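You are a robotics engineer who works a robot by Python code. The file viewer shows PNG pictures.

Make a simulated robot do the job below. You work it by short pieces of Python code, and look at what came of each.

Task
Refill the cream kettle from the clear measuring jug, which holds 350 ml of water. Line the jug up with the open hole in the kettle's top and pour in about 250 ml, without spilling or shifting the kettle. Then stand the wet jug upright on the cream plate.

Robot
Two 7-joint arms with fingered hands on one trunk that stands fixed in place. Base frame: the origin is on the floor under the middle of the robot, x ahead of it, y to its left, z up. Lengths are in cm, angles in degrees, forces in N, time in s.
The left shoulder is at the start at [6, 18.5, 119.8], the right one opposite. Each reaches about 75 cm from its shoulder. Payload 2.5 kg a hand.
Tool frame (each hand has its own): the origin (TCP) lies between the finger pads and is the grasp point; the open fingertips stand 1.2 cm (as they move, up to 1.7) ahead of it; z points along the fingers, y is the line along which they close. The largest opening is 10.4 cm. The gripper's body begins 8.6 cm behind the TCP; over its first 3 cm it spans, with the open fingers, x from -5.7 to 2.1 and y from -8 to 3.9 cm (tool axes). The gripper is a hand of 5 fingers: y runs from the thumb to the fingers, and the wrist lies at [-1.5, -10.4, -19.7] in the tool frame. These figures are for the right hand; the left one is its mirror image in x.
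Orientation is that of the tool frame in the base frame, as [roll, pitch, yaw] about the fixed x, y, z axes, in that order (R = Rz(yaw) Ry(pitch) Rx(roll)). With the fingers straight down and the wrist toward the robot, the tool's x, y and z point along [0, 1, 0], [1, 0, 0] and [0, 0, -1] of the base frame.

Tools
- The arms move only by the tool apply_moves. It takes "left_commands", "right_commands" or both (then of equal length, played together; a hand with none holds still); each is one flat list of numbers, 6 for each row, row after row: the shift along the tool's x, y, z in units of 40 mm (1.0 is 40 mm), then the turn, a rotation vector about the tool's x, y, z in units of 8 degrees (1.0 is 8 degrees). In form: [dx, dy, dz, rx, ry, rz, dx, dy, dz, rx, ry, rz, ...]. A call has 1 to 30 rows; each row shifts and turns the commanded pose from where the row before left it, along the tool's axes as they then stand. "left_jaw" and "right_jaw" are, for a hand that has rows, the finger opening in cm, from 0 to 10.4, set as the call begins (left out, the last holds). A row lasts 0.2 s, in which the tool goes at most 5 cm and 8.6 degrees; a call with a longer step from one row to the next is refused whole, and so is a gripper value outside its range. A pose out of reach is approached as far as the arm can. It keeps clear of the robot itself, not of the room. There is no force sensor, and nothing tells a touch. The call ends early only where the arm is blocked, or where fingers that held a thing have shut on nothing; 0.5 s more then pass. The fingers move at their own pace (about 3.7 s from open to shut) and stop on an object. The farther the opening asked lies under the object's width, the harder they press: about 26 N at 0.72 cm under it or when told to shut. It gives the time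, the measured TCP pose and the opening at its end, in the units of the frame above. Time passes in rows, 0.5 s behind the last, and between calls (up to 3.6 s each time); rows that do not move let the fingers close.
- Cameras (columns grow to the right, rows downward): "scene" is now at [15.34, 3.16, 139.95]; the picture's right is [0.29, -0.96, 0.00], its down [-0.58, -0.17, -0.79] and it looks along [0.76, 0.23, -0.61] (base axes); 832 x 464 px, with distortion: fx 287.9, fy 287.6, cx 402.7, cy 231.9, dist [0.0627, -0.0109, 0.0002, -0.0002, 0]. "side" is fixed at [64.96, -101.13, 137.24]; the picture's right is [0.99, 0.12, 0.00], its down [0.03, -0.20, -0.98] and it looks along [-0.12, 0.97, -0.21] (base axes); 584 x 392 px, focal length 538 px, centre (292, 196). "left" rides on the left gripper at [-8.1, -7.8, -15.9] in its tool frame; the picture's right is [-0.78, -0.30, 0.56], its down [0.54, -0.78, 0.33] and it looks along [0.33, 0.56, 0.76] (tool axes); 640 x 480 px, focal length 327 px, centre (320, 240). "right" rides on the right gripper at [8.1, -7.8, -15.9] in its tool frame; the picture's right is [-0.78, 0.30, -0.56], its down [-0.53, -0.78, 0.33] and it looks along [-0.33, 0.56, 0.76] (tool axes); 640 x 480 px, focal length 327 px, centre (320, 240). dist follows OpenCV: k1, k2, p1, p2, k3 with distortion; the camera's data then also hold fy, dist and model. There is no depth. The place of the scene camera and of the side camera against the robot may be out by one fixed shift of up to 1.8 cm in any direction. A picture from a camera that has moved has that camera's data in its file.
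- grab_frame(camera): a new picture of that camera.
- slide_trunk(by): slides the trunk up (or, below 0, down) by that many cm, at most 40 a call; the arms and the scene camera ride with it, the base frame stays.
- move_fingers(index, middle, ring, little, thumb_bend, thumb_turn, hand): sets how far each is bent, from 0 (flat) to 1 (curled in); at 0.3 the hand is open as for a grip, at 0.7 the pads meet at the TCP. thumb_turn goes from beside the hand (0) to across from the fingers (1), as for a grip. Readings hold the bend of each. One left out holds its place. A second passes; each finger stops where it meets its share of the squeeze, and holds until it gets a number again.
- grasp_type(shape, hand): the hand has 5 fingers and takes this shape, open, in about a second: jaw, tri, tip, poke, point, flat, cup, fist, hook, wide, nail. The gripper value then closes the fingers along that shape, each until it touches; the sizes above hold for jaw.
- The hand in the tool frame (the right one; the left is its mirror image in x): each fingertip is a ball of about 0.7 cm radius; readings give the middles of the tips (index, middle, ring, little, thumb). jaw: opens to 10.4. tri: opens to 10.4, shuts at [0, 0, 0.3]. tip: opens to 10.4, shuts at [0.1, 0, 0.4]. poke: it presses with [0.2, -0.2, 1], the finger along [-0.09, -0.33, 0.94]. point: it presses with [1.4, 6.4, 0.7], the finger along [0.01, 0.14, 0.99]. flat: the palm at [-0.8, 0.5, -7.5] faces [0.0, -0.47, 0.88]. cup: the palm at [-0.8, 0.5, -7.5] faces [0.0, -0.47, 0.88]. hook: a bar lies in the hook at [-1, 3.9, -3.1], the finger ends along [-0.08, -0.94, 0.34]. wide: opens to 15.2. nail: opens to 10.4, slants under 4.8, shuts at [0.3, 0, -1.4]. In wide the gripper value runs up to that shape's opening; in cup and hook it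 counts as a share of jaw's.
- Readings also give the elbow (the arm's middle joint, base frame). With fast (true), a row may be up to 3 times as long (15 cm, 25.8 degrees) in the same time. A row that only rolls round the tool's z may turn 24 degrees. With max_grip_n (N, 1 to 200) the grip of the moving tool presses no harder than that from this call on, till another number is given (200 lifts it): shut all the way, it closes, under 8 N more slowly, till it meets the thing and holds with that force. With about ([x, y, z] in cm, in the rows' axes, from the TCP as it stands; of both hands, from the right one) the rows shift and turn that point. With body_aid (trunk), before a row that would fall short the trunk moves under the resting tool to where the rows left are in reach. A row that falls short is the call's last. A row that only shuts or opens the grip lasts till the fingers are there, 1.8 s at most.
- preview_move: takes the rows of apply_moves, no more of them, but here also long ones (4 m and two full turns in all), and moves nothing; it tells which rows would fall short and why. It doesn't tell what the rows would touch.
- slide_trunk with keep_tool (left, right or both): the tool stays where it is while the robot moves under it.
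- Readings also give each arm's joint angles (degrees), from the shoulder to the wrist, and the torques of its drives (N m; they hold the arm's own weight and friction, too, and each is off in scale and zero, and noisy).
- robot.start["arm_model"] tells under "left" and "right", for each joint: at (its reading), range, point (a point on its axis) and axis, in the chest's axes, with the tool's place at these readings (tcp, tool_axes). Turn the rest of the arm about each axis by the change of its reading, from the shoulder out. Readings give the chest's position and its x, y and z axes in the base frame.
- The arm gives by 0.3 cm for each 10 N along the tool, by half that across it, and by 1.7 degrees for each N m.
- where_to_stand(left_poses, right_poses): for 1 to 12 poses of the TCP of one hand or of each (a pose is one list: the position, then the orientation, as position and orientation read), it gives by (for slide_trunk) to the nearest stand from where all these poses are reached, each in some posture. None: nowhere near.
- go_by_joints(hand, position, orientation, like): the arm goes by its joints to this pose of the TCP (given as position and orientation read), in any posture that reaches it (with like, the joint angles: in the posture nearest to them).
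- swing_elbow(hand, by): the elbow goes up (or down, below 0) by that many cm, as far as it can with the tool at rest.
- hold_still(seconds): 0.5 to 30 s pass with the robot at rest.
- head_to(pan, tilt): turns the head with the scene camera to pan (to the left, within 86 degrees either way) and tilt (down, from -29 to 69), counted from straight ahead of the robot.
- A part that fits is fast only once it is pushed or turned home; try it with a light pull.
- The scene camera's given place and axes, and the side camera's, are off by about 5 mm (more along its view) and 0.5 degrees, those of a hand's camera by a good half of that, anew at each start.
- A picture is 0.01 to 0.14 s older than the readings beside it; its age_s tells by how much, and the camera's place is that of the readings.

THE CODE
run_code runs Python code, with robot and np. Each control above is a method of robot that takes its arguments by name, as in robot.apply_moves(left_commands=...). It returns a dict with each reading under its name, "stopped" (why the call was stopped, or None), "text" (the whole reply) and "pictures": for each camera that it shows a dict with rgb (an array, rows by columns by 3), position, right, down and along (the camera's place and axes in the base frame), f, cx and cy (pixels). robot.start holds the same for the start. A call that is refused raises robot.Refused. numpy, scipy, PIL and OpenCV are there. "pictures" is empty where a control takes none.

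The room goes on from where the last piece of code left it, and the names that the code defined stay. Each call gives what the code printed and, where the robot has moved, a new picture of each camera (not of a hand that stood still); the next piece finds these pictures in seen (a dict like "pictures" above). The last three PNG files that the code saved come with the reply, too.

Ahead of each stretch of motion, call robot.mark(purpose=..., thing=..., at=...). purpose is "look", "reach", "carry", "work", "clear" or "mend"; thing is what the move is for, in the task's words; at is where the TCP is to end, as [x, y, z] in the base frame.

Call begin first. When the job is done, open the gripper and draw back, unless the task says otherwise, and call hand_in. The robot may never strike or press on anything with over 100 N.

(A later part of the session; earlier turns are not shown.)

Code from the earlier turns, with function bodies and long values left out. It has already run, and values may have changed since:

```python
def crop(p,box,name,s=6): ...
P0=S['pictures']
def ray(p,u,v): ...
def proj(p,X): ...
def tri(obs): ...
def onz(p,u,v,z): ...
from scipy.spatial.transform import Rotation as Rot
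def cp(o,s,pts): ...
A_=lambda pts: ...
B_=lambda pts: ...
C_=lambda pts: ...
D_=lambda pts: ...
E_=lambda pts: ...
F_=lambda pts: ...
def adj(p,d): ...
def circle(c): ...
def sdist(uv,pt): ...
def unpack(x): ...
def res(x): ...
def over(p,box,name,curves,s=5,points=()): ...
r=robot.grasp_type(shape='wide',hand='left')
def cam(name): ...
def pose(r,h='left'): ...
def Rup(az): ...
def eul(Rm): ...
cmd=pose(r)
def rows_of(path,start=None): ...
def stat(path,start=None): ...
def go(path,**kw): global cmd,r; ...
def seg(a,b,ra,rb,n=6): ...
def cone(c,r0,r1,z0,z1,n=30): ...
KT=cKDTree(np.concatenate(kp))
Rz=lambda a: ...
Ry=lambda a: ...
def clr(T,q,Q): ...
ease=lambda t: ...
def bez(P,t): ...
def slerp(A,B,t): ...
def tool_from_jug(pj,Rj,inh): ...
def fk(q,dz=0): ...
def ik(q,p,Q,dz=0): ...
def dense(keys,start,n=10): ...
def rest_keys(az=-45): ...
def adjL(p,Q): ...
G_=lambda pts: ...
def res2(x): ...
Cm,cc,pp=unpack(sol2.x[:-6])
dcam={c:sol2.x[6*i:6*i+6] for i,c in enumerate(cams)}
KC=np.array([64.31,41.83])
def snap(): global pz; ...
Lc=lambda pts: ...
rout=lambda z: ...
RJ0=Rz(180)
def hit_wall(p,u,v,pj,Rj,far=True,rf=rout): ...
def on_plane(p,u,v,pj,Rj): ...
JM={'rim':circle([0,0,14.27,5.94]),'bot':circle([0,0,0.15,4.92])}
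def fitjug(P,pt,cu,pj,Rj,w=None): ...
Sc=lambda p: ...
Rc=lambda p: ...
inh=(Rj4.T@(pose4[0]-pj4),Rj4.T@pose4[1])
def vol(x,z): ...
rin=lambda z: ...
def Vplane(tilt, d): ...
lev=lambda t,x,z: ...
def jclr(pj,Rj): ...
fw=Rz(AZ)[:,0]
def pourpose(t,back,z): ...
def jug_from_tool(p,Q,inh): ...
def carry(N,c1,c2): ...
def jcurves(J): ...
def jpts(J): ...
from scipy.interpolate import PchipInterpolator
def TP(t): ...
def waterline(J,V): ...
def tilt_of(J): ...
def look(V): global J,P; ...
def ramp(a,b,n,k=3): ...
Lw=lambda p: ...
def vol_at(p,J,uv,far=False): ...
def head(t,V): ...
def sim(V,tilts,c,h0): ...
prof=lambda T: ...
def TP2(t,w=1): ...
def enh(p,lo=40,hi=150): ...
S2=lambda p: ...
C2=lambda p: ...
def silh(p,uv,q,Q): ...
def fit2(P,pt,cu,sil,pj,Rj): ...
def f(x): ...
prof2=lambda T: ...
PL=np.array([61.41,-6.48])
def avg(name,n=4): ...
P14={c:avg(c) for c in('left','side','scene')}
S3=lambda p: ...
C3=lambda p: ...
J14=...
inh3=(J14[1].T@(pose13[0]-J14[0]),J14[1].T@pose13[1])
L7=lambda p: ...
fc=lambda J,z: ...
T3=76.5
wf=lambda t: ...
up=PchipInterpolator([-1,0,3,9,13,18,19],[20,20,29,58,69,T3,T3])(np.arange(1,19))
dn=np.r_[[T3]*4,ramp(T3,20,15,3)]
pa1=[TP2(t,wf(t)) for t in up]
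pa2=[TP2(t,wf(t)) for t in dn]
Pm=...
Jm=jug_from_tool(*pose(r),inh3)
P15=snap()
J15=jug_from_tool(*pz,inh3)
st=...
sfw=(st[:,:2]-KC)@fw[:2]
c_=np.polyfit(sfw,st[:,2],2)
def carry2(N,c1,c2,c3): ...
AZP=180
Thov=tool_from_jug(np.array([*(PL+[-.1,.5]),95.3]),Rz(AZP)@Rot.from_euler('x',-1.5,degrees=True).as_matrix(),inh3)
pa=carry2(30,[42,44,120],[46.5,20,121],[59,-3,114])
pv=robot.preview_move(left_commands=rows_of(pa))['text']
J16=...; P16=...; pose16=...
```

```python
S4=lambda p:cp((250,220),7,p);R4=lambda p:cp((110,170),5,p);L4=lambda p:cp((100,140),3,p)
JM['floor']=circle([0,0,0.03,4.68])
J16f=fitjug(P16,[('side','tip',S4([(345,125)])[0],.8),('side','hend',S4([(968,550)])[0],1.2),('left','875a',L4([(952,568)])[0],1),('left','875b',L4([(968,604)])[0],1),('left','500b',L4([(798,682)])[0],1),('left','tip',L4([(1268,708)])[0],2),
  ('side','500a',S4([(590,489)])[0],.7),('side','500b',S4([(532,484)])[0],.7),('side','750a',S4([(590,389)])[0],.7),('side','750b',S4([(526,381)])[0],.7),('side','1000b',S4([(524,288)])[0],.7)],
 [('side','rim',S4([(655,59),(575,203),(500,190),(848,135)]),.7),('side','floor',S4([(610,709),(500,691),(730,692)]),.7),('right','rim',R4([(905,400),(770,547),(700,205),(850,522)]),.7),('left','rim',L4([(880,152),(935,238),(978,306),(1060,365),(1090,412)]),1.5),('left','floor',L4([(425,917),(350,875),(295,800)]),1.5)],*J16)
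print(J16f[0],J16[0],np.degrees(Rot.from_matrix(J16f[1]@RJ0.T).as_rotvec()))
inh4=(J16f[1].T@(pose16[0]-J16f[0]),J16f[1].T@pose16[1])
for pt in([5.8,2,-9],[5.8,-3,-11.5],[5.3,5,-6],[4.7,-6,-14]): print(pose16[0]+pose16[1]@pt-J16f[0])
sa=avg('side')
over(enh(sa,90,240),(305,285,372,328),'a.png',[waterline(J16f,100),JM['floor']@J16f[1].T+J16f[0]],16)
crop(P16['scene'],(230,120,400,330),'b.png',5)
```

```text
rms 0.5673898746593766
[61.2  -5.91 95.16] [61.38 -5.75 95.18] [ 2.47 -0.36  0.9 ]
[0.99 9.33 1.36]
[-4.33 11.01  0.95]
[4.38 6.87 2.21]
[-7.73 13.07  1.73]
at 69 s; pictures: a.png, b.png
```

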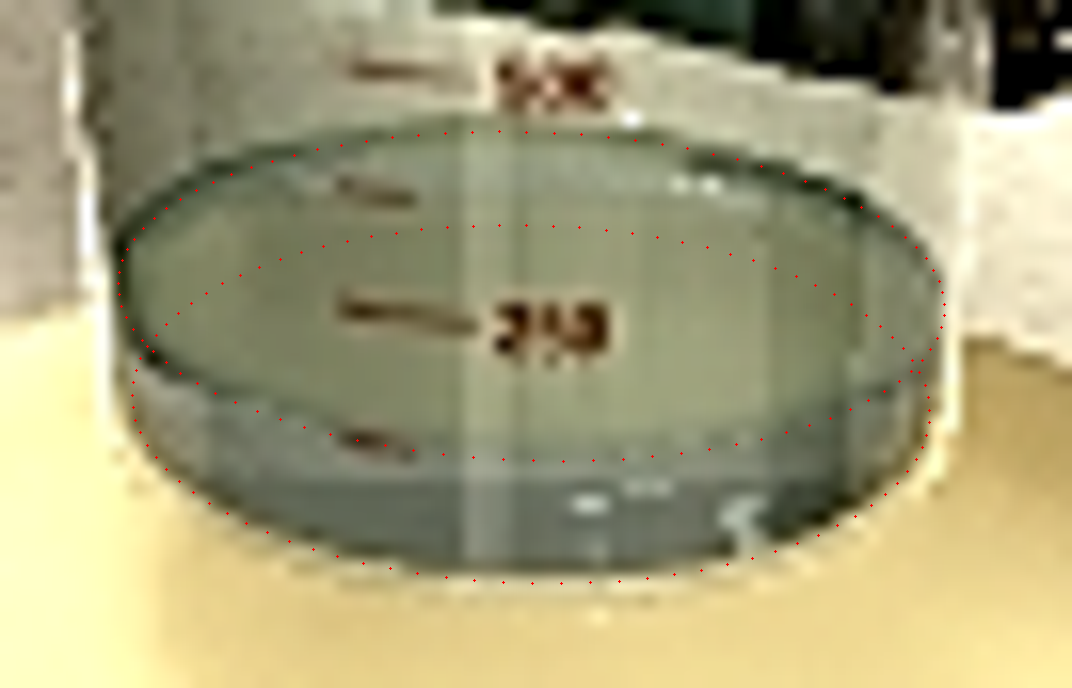

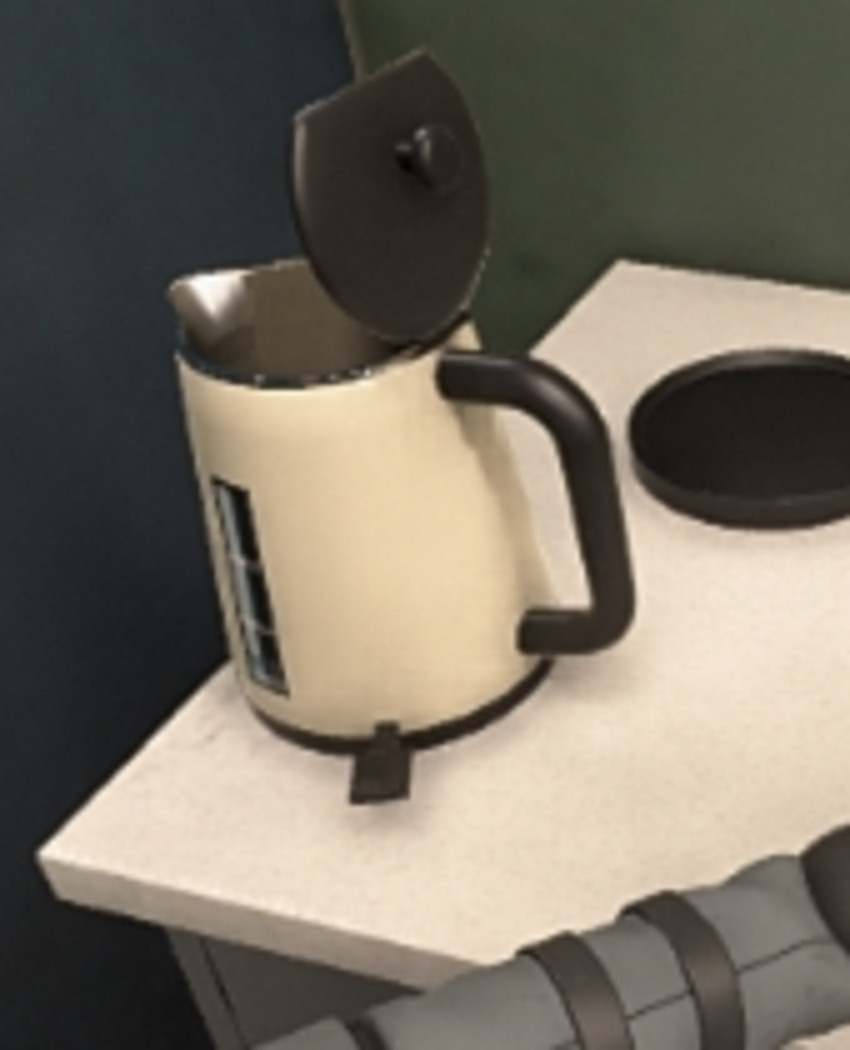

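```python
a,Qa=cmd
dR=Rot.from_rotvec(np.radians([-0.9,0.36,0])).as_matrix()
b=a+(dR@(pose16[0]-J16f[0])-(pose16[0]-J16f[0]))+[0.15,-0.15,-3.45]
go([(a+(b-a)*(1-(1-ease(t))**1.3),slerp(Qa,dR@Qa,ease(min(1,t*1.4)))) for t in np.arange(1,9)/8])
P17=snap();pose17=pz;J17=jug_from_tool(*pz,inh4);print(J17[0])
over(P17['left'],(100,140,560,480),'a.png',jcurves(J17)[::2],3,jpts(J17))
over(P17['side'],(250,220,410,365),'b.png',jcurves(J17)[::2]+[circle(cc['plate'])],7)
```

```text
stopped: None | t 70.2 pos [61.57 -5.4  99.48] err [0.17 0.27 0.  ] rot err [-0.18 -0.29  0.13]
left_grip_width 10.42
left_bend [0.3, 0.32, 0.33, 0.3, 0.3, 0.96]
left_fingertips [[-0.57, 5.97, 0.26], [1.19, 5.76, 0.36], [2.72, 5.7, 0.15], [4.5, 5.83, -1.93], [-0.1, -6.75, -0.08]]
left_joint angles [52.8, 17.8, -72.9, 54.1, 36.9, 24.0, 111.6]
left_joint torques [12.55, -1.01, 4.21, 3.04, 0.15, 1.69, 0.06]
left_elbow [27.3, 25.03, 104.38]
chest position [0.5, 0.21, 119.69]
[61.49 -6.05 91.83]
at 70 s; pictures: scene, left, side, a.png, b.png
```

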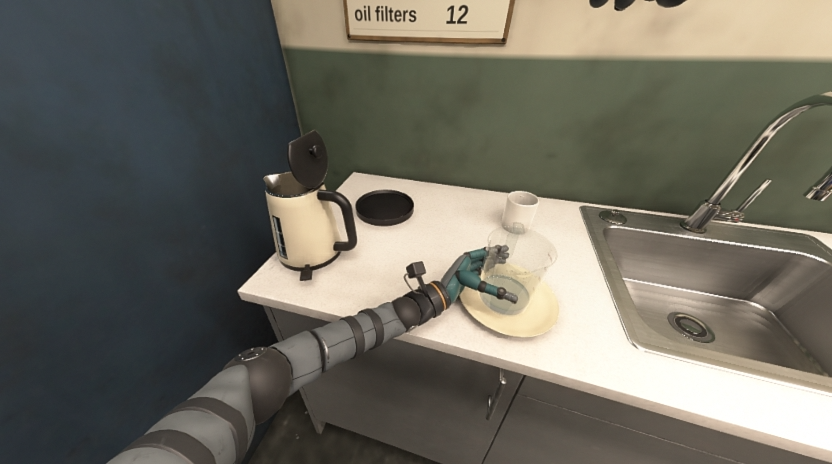

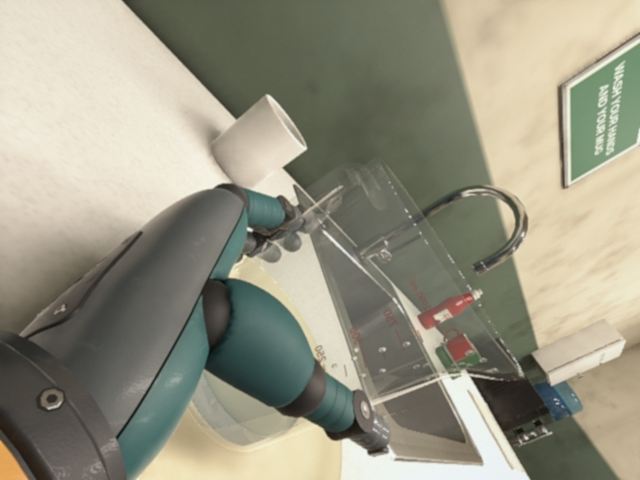

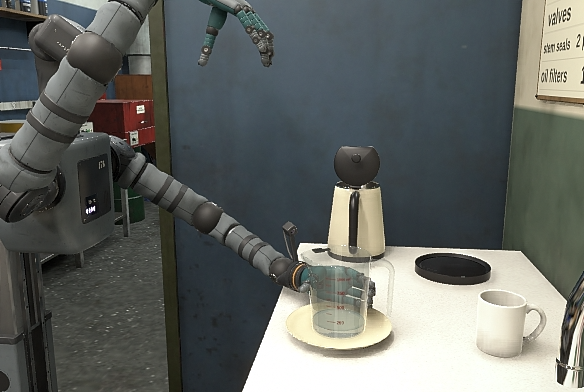

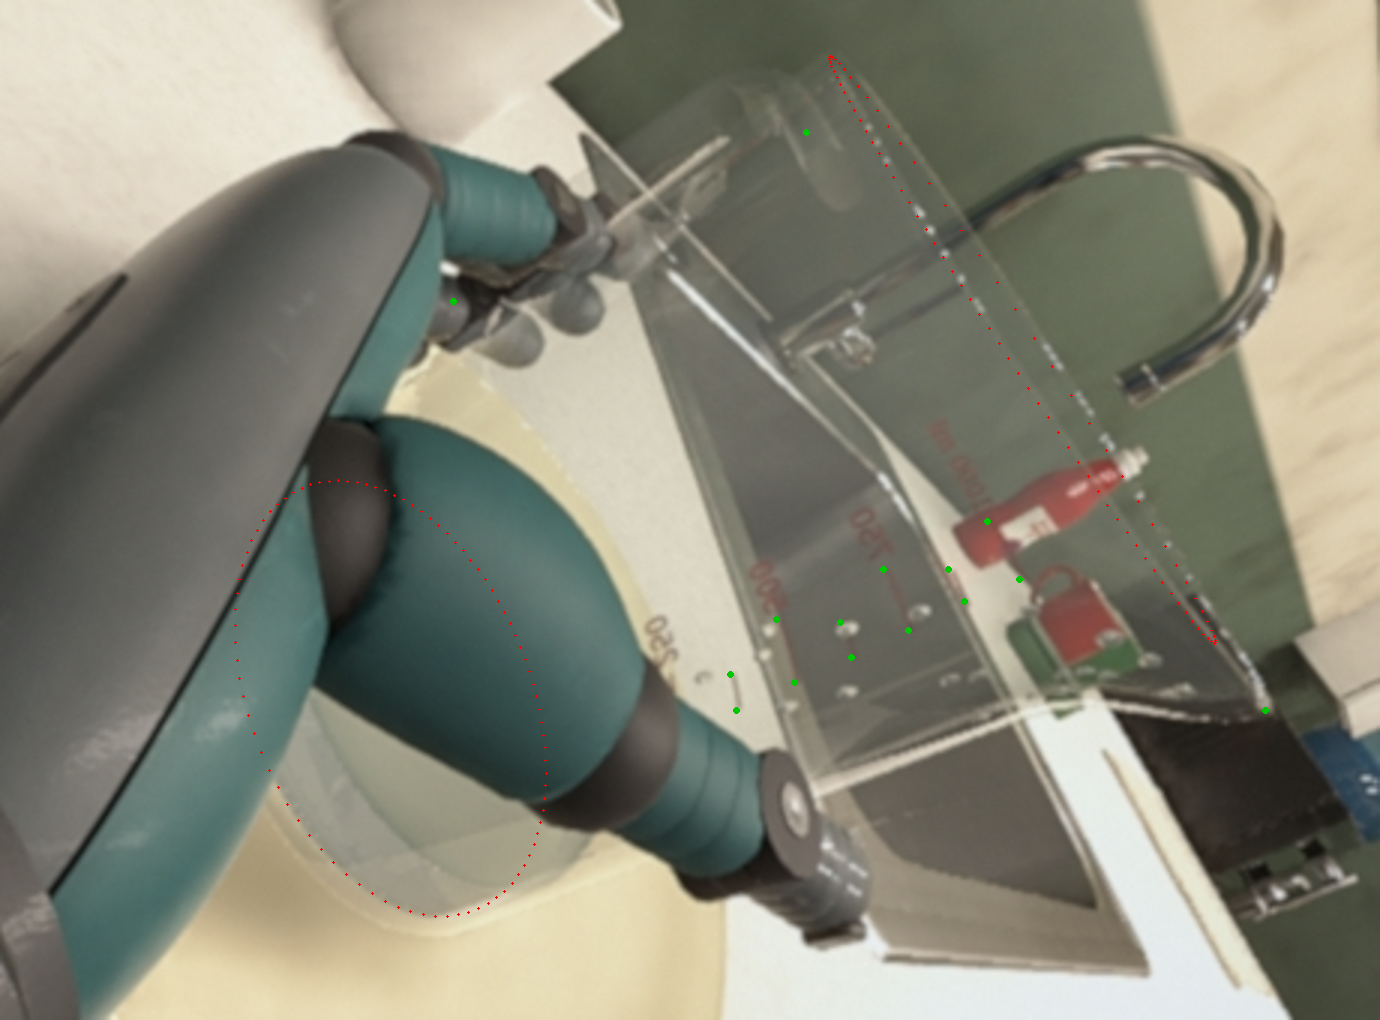

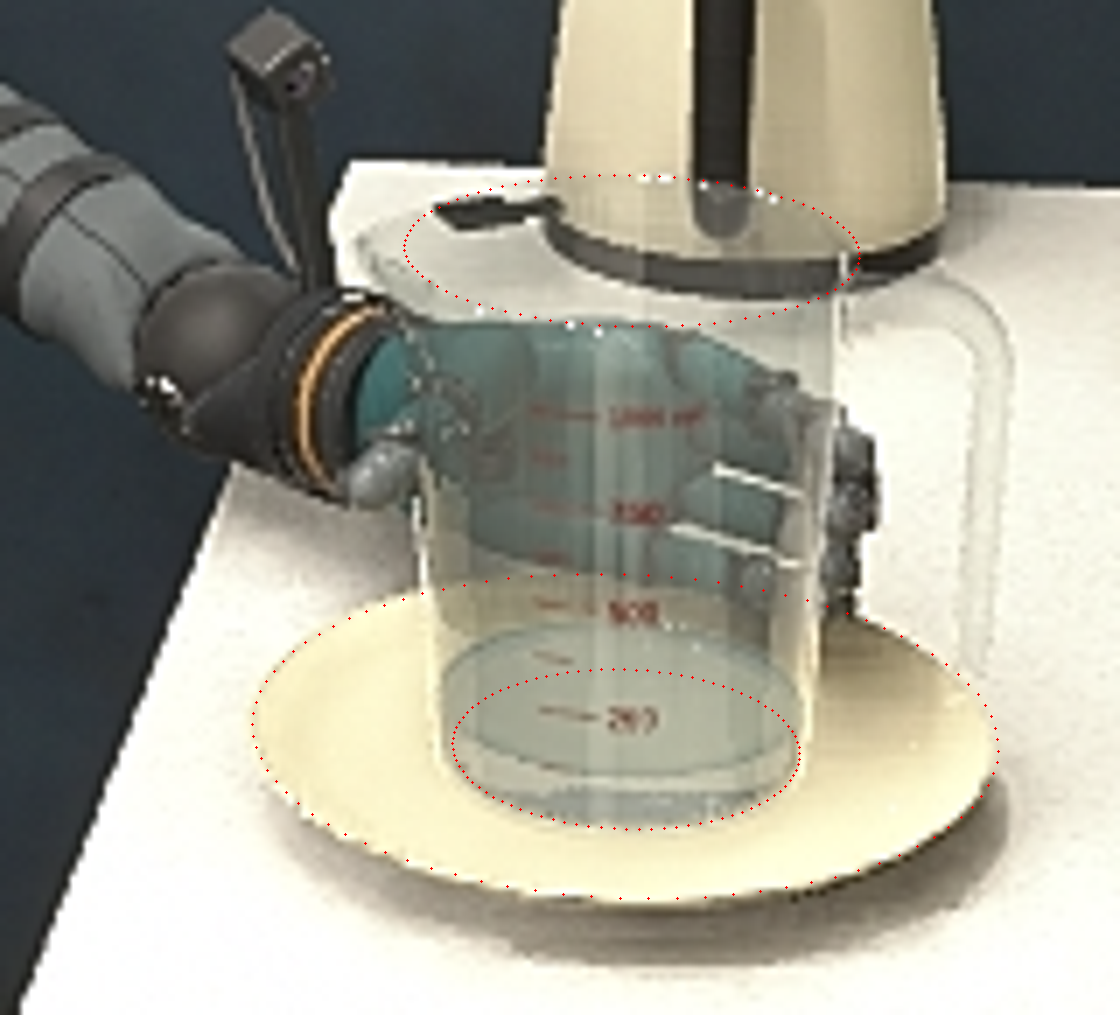

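```python
a,Qa=cmd
go([(a-[0,0,.18],Qa),(a-[0,0,.32],Qa)])
P18=snap();J18=jug_from_tool(*pz,inh4);print(J18[0])
over(P18['left'],(100,140,560,480),'a.png',jcurves(J18)[::2],2,jpts(J18))
over(P18['side'],(250,220,410,365),'b.png',jcurves(J18)[::2]+[circle(cc['plate'])],7)
```

```text
stopped: None | t 70.8 pos [61.45 -5.4  99.37] err [0.05 0.27 0.21] rot err [-0.21 -0.41  0.03]
left_grip_width 10.42
left_bend [0.3, 0.32, 0.33, 0.3, 0.3, 0.95]
left_fingertips [[-0.57, 5.97, 0.26], [1.19, 5.76, 0.36], [2.93, 5.53, 0.1], [4.5, 5.83, -1.93], [-0.23, -6.79, -0.11]]
left_joint angles [52.8, 17.4, -73.0, 53.3, 36.8, 24.6, 111.7]
left_joint torques [10.91, -0.87, 2.66, 2.36, -0.07, 0.92, 0.04]
left_elbow [27.31, 24.64, 104.06]
chest position [0.45, 0.23, 119.7]
[61.39 -6.05 91.72]
at 71 s; pictures: scene, side, a.png, b.png
```

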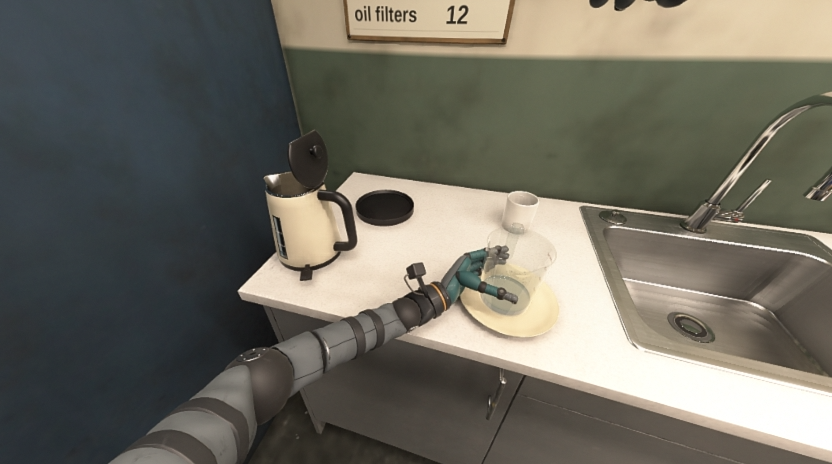

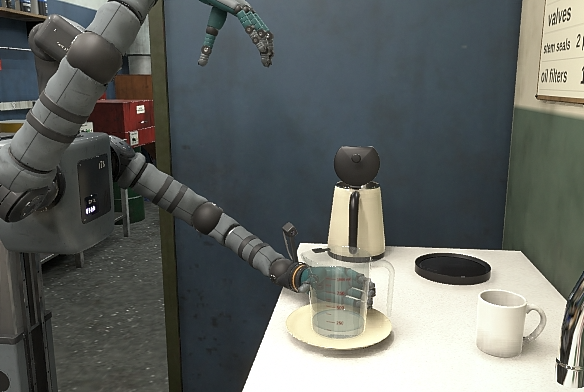

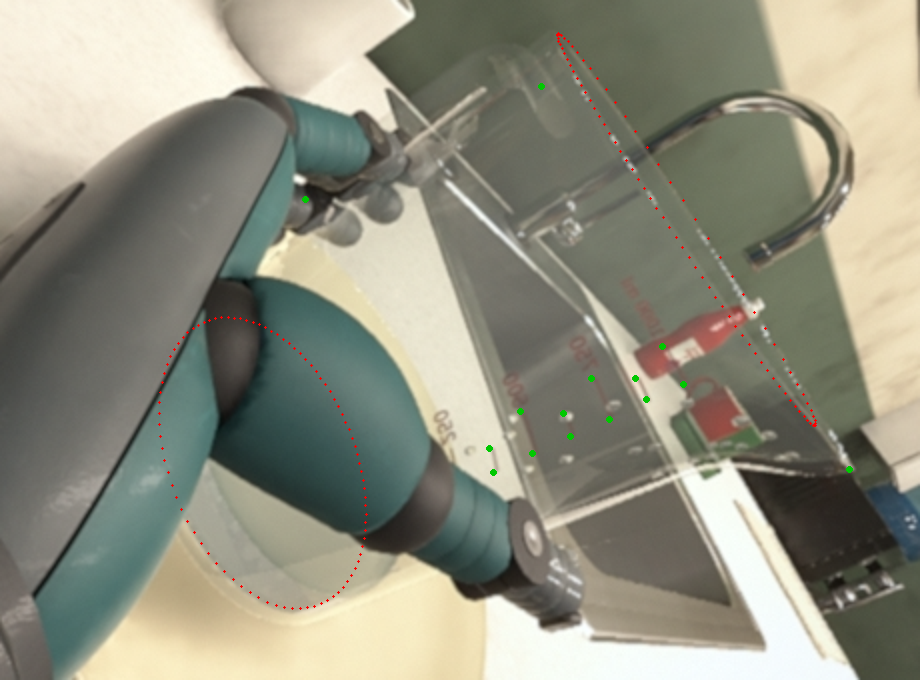

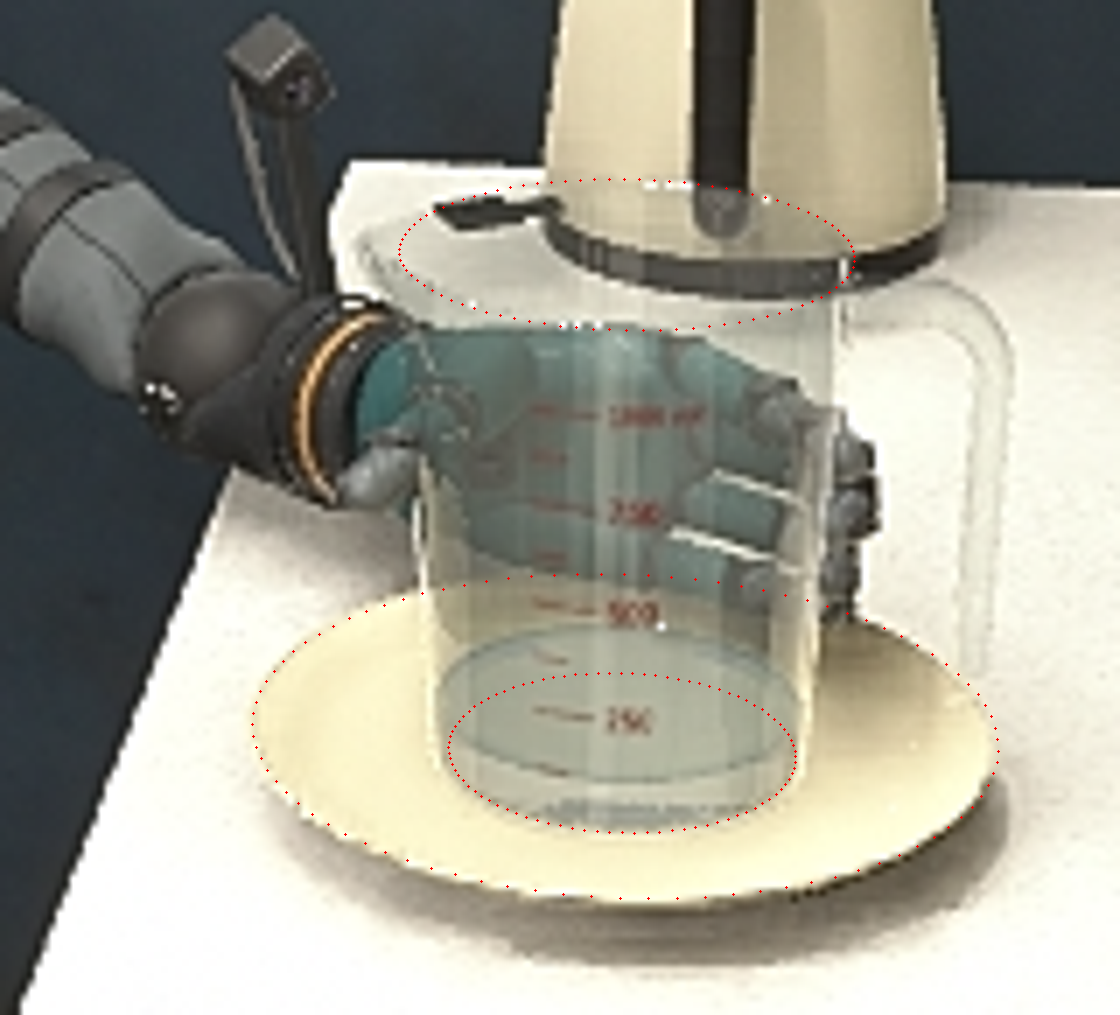

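```python
a,Qa=cmd
back=-Qa[:,2].copy();back[2]=0;back/=np.linalg.norm(back)
end=np.array([50.,10.,110.])
pa=[(bez([a,a+back*8+[0,0,1.5],a+back*12+[-3,0,5],end],ease(t)),Qa) for t in np.arange(1,14)/13]
pv=robot.preview_move(left_commands=rows_of(pa))['text'];print(pv,stat(pa),min(clr(KT,*x) for x in pa))
robot.mark(purpose="clear",thing="wet jug on the cream plate",at=[float(v) for v in end])
go([cmd],left_jaw=14.2)
if r['left_grip_width']>13.5 and pv.startswith('every'):
    go(pa)
P19=snap()
crop(P19['side'],(260,220,410,365),'a.png',7)
crop(P19['right'],(130,170,330,340),'b.png',5)
```

```text
every row is in reach
left fingertips at the last pose, as now bent (base frame): [[55.9, 10.9, 110.7], [55.7, 10.5, 108.9], [55.6, 10.7, 107.3], [55.6, 12.7, 105.5], [43.2, 9.2, 109.8]] (13, np.float64(2.52), np.float64(0.0)) 12.902957796960978
stopped: None | t 72.2 pos [61.49 -5.56 99.12] err [ 0.09  0.11 -0.04] rot err [ 0.11 -0.36  0.14]
left_grip_width 14.17
left_bend [0.19, 0.19, 0.18, 0.09, 0.0, 1.0]
left_fingertips [[-0.59, 7.69, -0.99], [1.01, 7.74, -0.78], [2.73, 7.7, -1.18], [4.34, 7.12, -3.05], [0.0, -7.83, -1.0]]
left_joint angles [52.7, 17.4, -73.0, 53.4, 36.8, 24.5, 111.5]
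left_joint torques [10.78, 0.25, 2.97, 1.96, 0.08, 0.71, 0.01]
left_elbow [27.17, 24.66, 104.08]
chest position [0.47, -0.01, 119.81]
stopped: None | t 75.8 pos [ 49.94  10.01 109.9 ] err [-0.06  0.01 -0.1 ] rot err [-0.1  -0.23  0.03]
left_grip_width 14.13
left_bend [0.19, 0.19, 0.17, 0.09, 0.0, 1.0]
left_fingertips [[-0.59, 7.69, -0.99], [1.01, 7.74, -0.78], [2.77, 7.82, -1.27], [4.39, 7.08, -3.06], [0.0, -7.83, -1.0]]
left_joint angles [42.8, 64.2, -60.6, 106.7, 46.0, 14.6, 112.5]
left_joint torques [8.07, 3.39, 5.21, 1.9, -0.03, 1.14, -0.03]
left_elbow [15.75, 42.33, 111.04]
chest position [0.45, 0.09, 119.78]
at 76 s; pictures: scene, left, side, a.png, b.png
```

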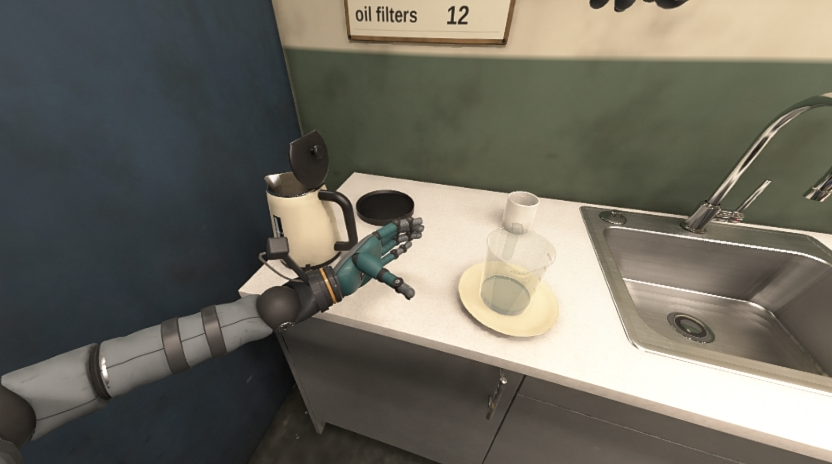

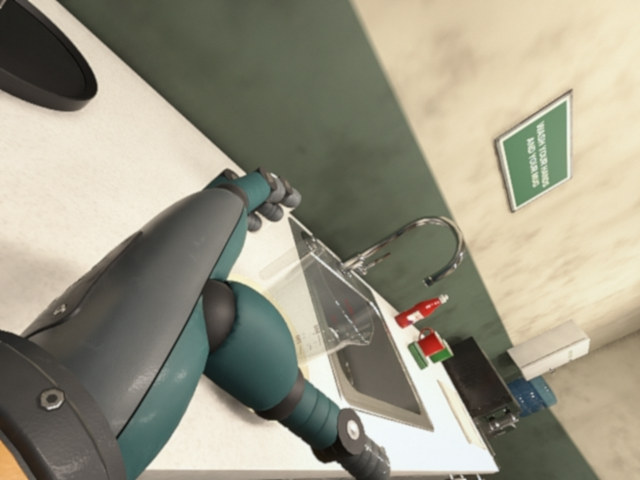

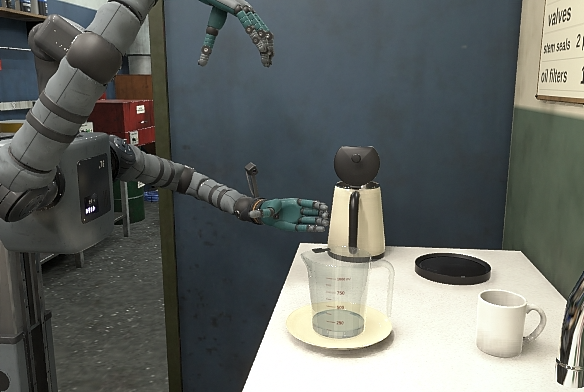

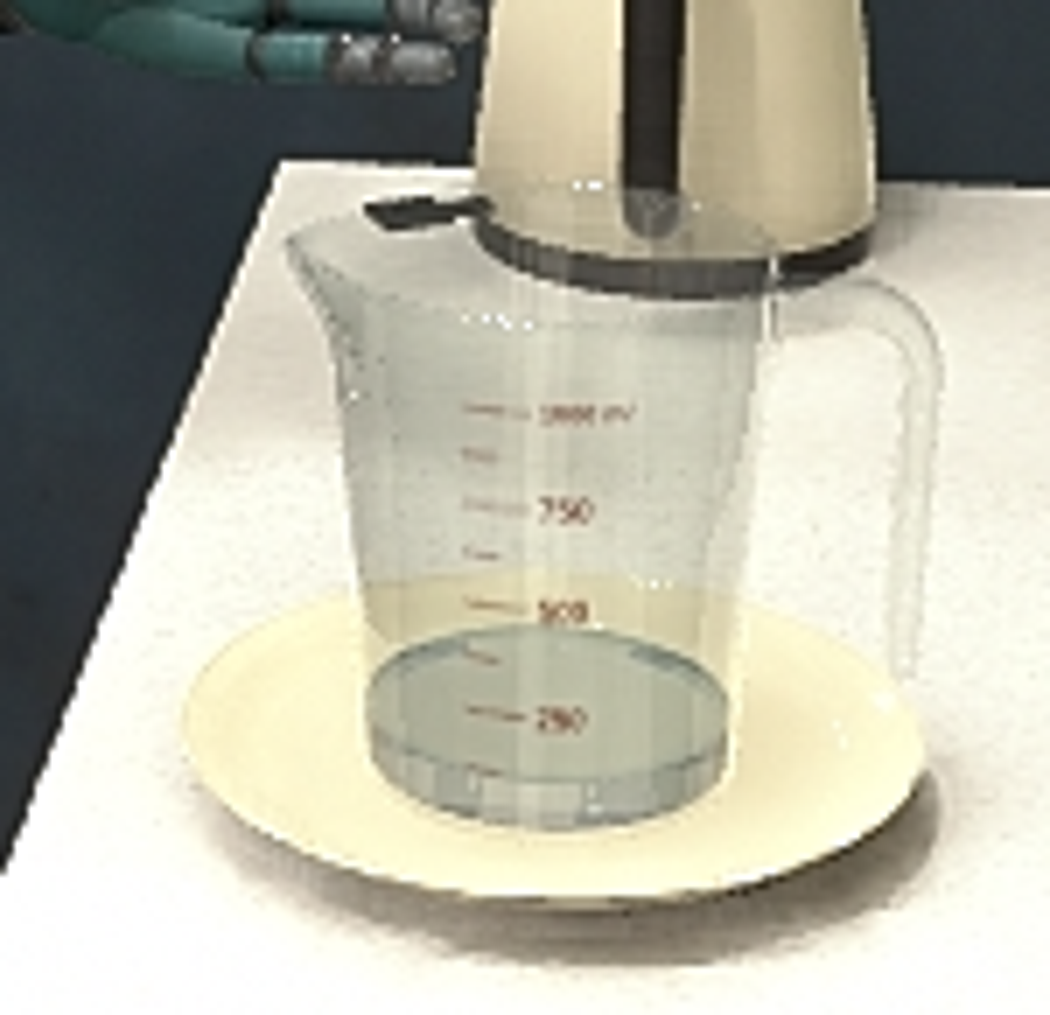

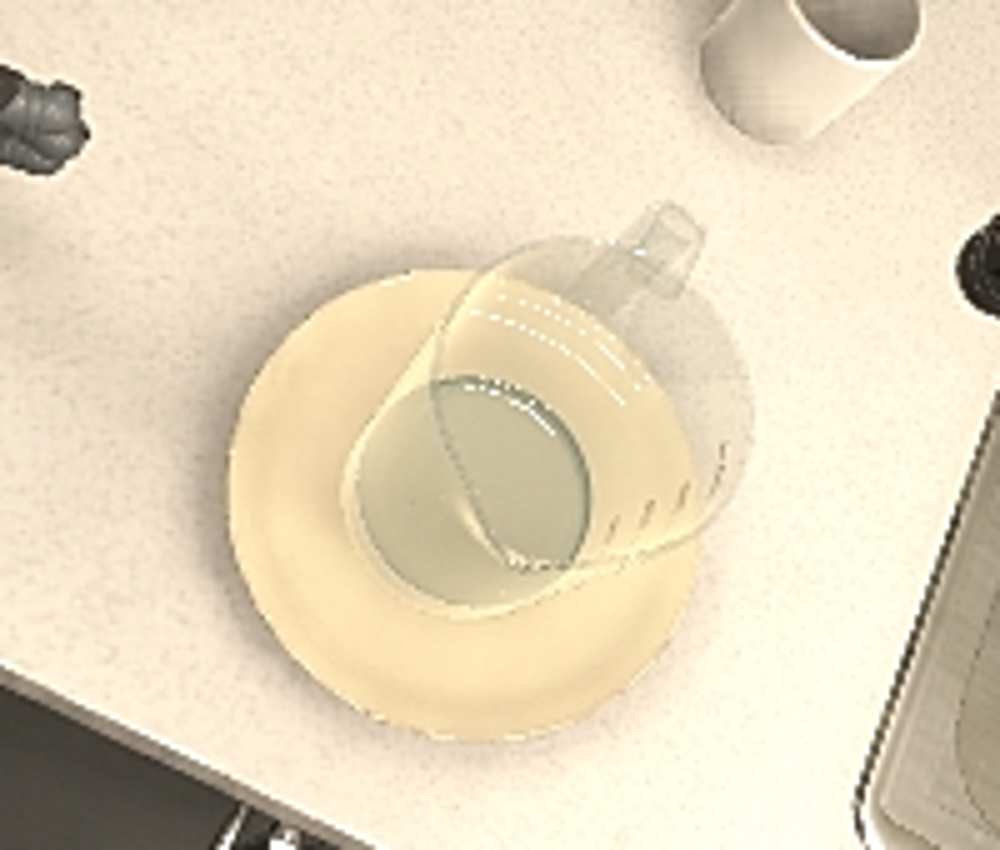

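```python
sa=avg('side',6)
Jf=(J18[0],Rz(181))
over(enh(sa,100,250),(305,303,372,345),'a.png',[waterline(Jf,100),JM['floor']@Jf[1].T+Jf[0]],16)
im=np.concatenate([P0['side']['rgb'][140:270,305:395],sa['rgb'][140:270,305:395]],1);crop(im,(0,0,180,130),'b.png',6)
im=np.concatenate([P0['scene']['rgb'][240:310,232:322],P18['scene']['rgb'][240:310,232:322]],1);crop(im,(0,0,180,70),'c.png',7)
```

```text
at 76 s; pictures: a.png, b.png, c.png
```

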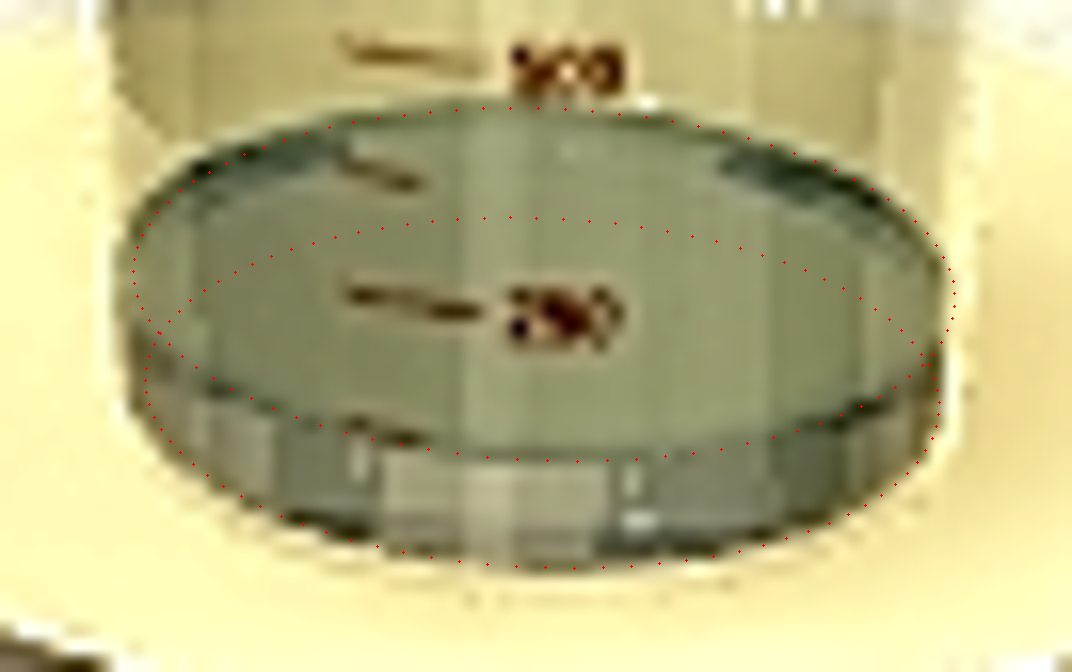

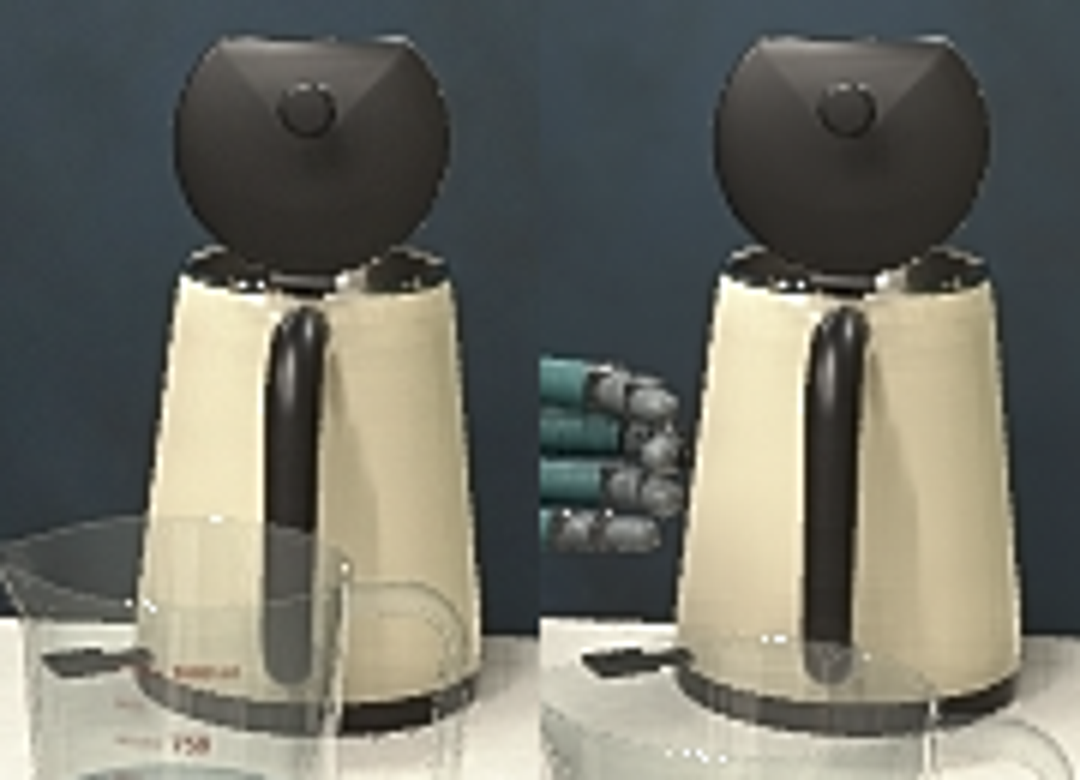

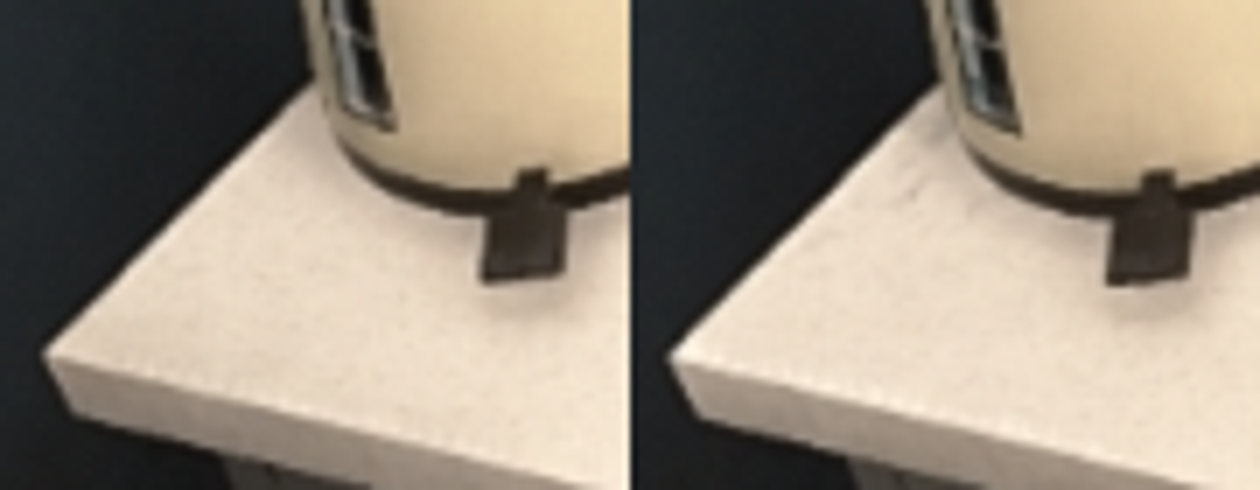

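Request:
hand_in()

```text
Handed in.
```

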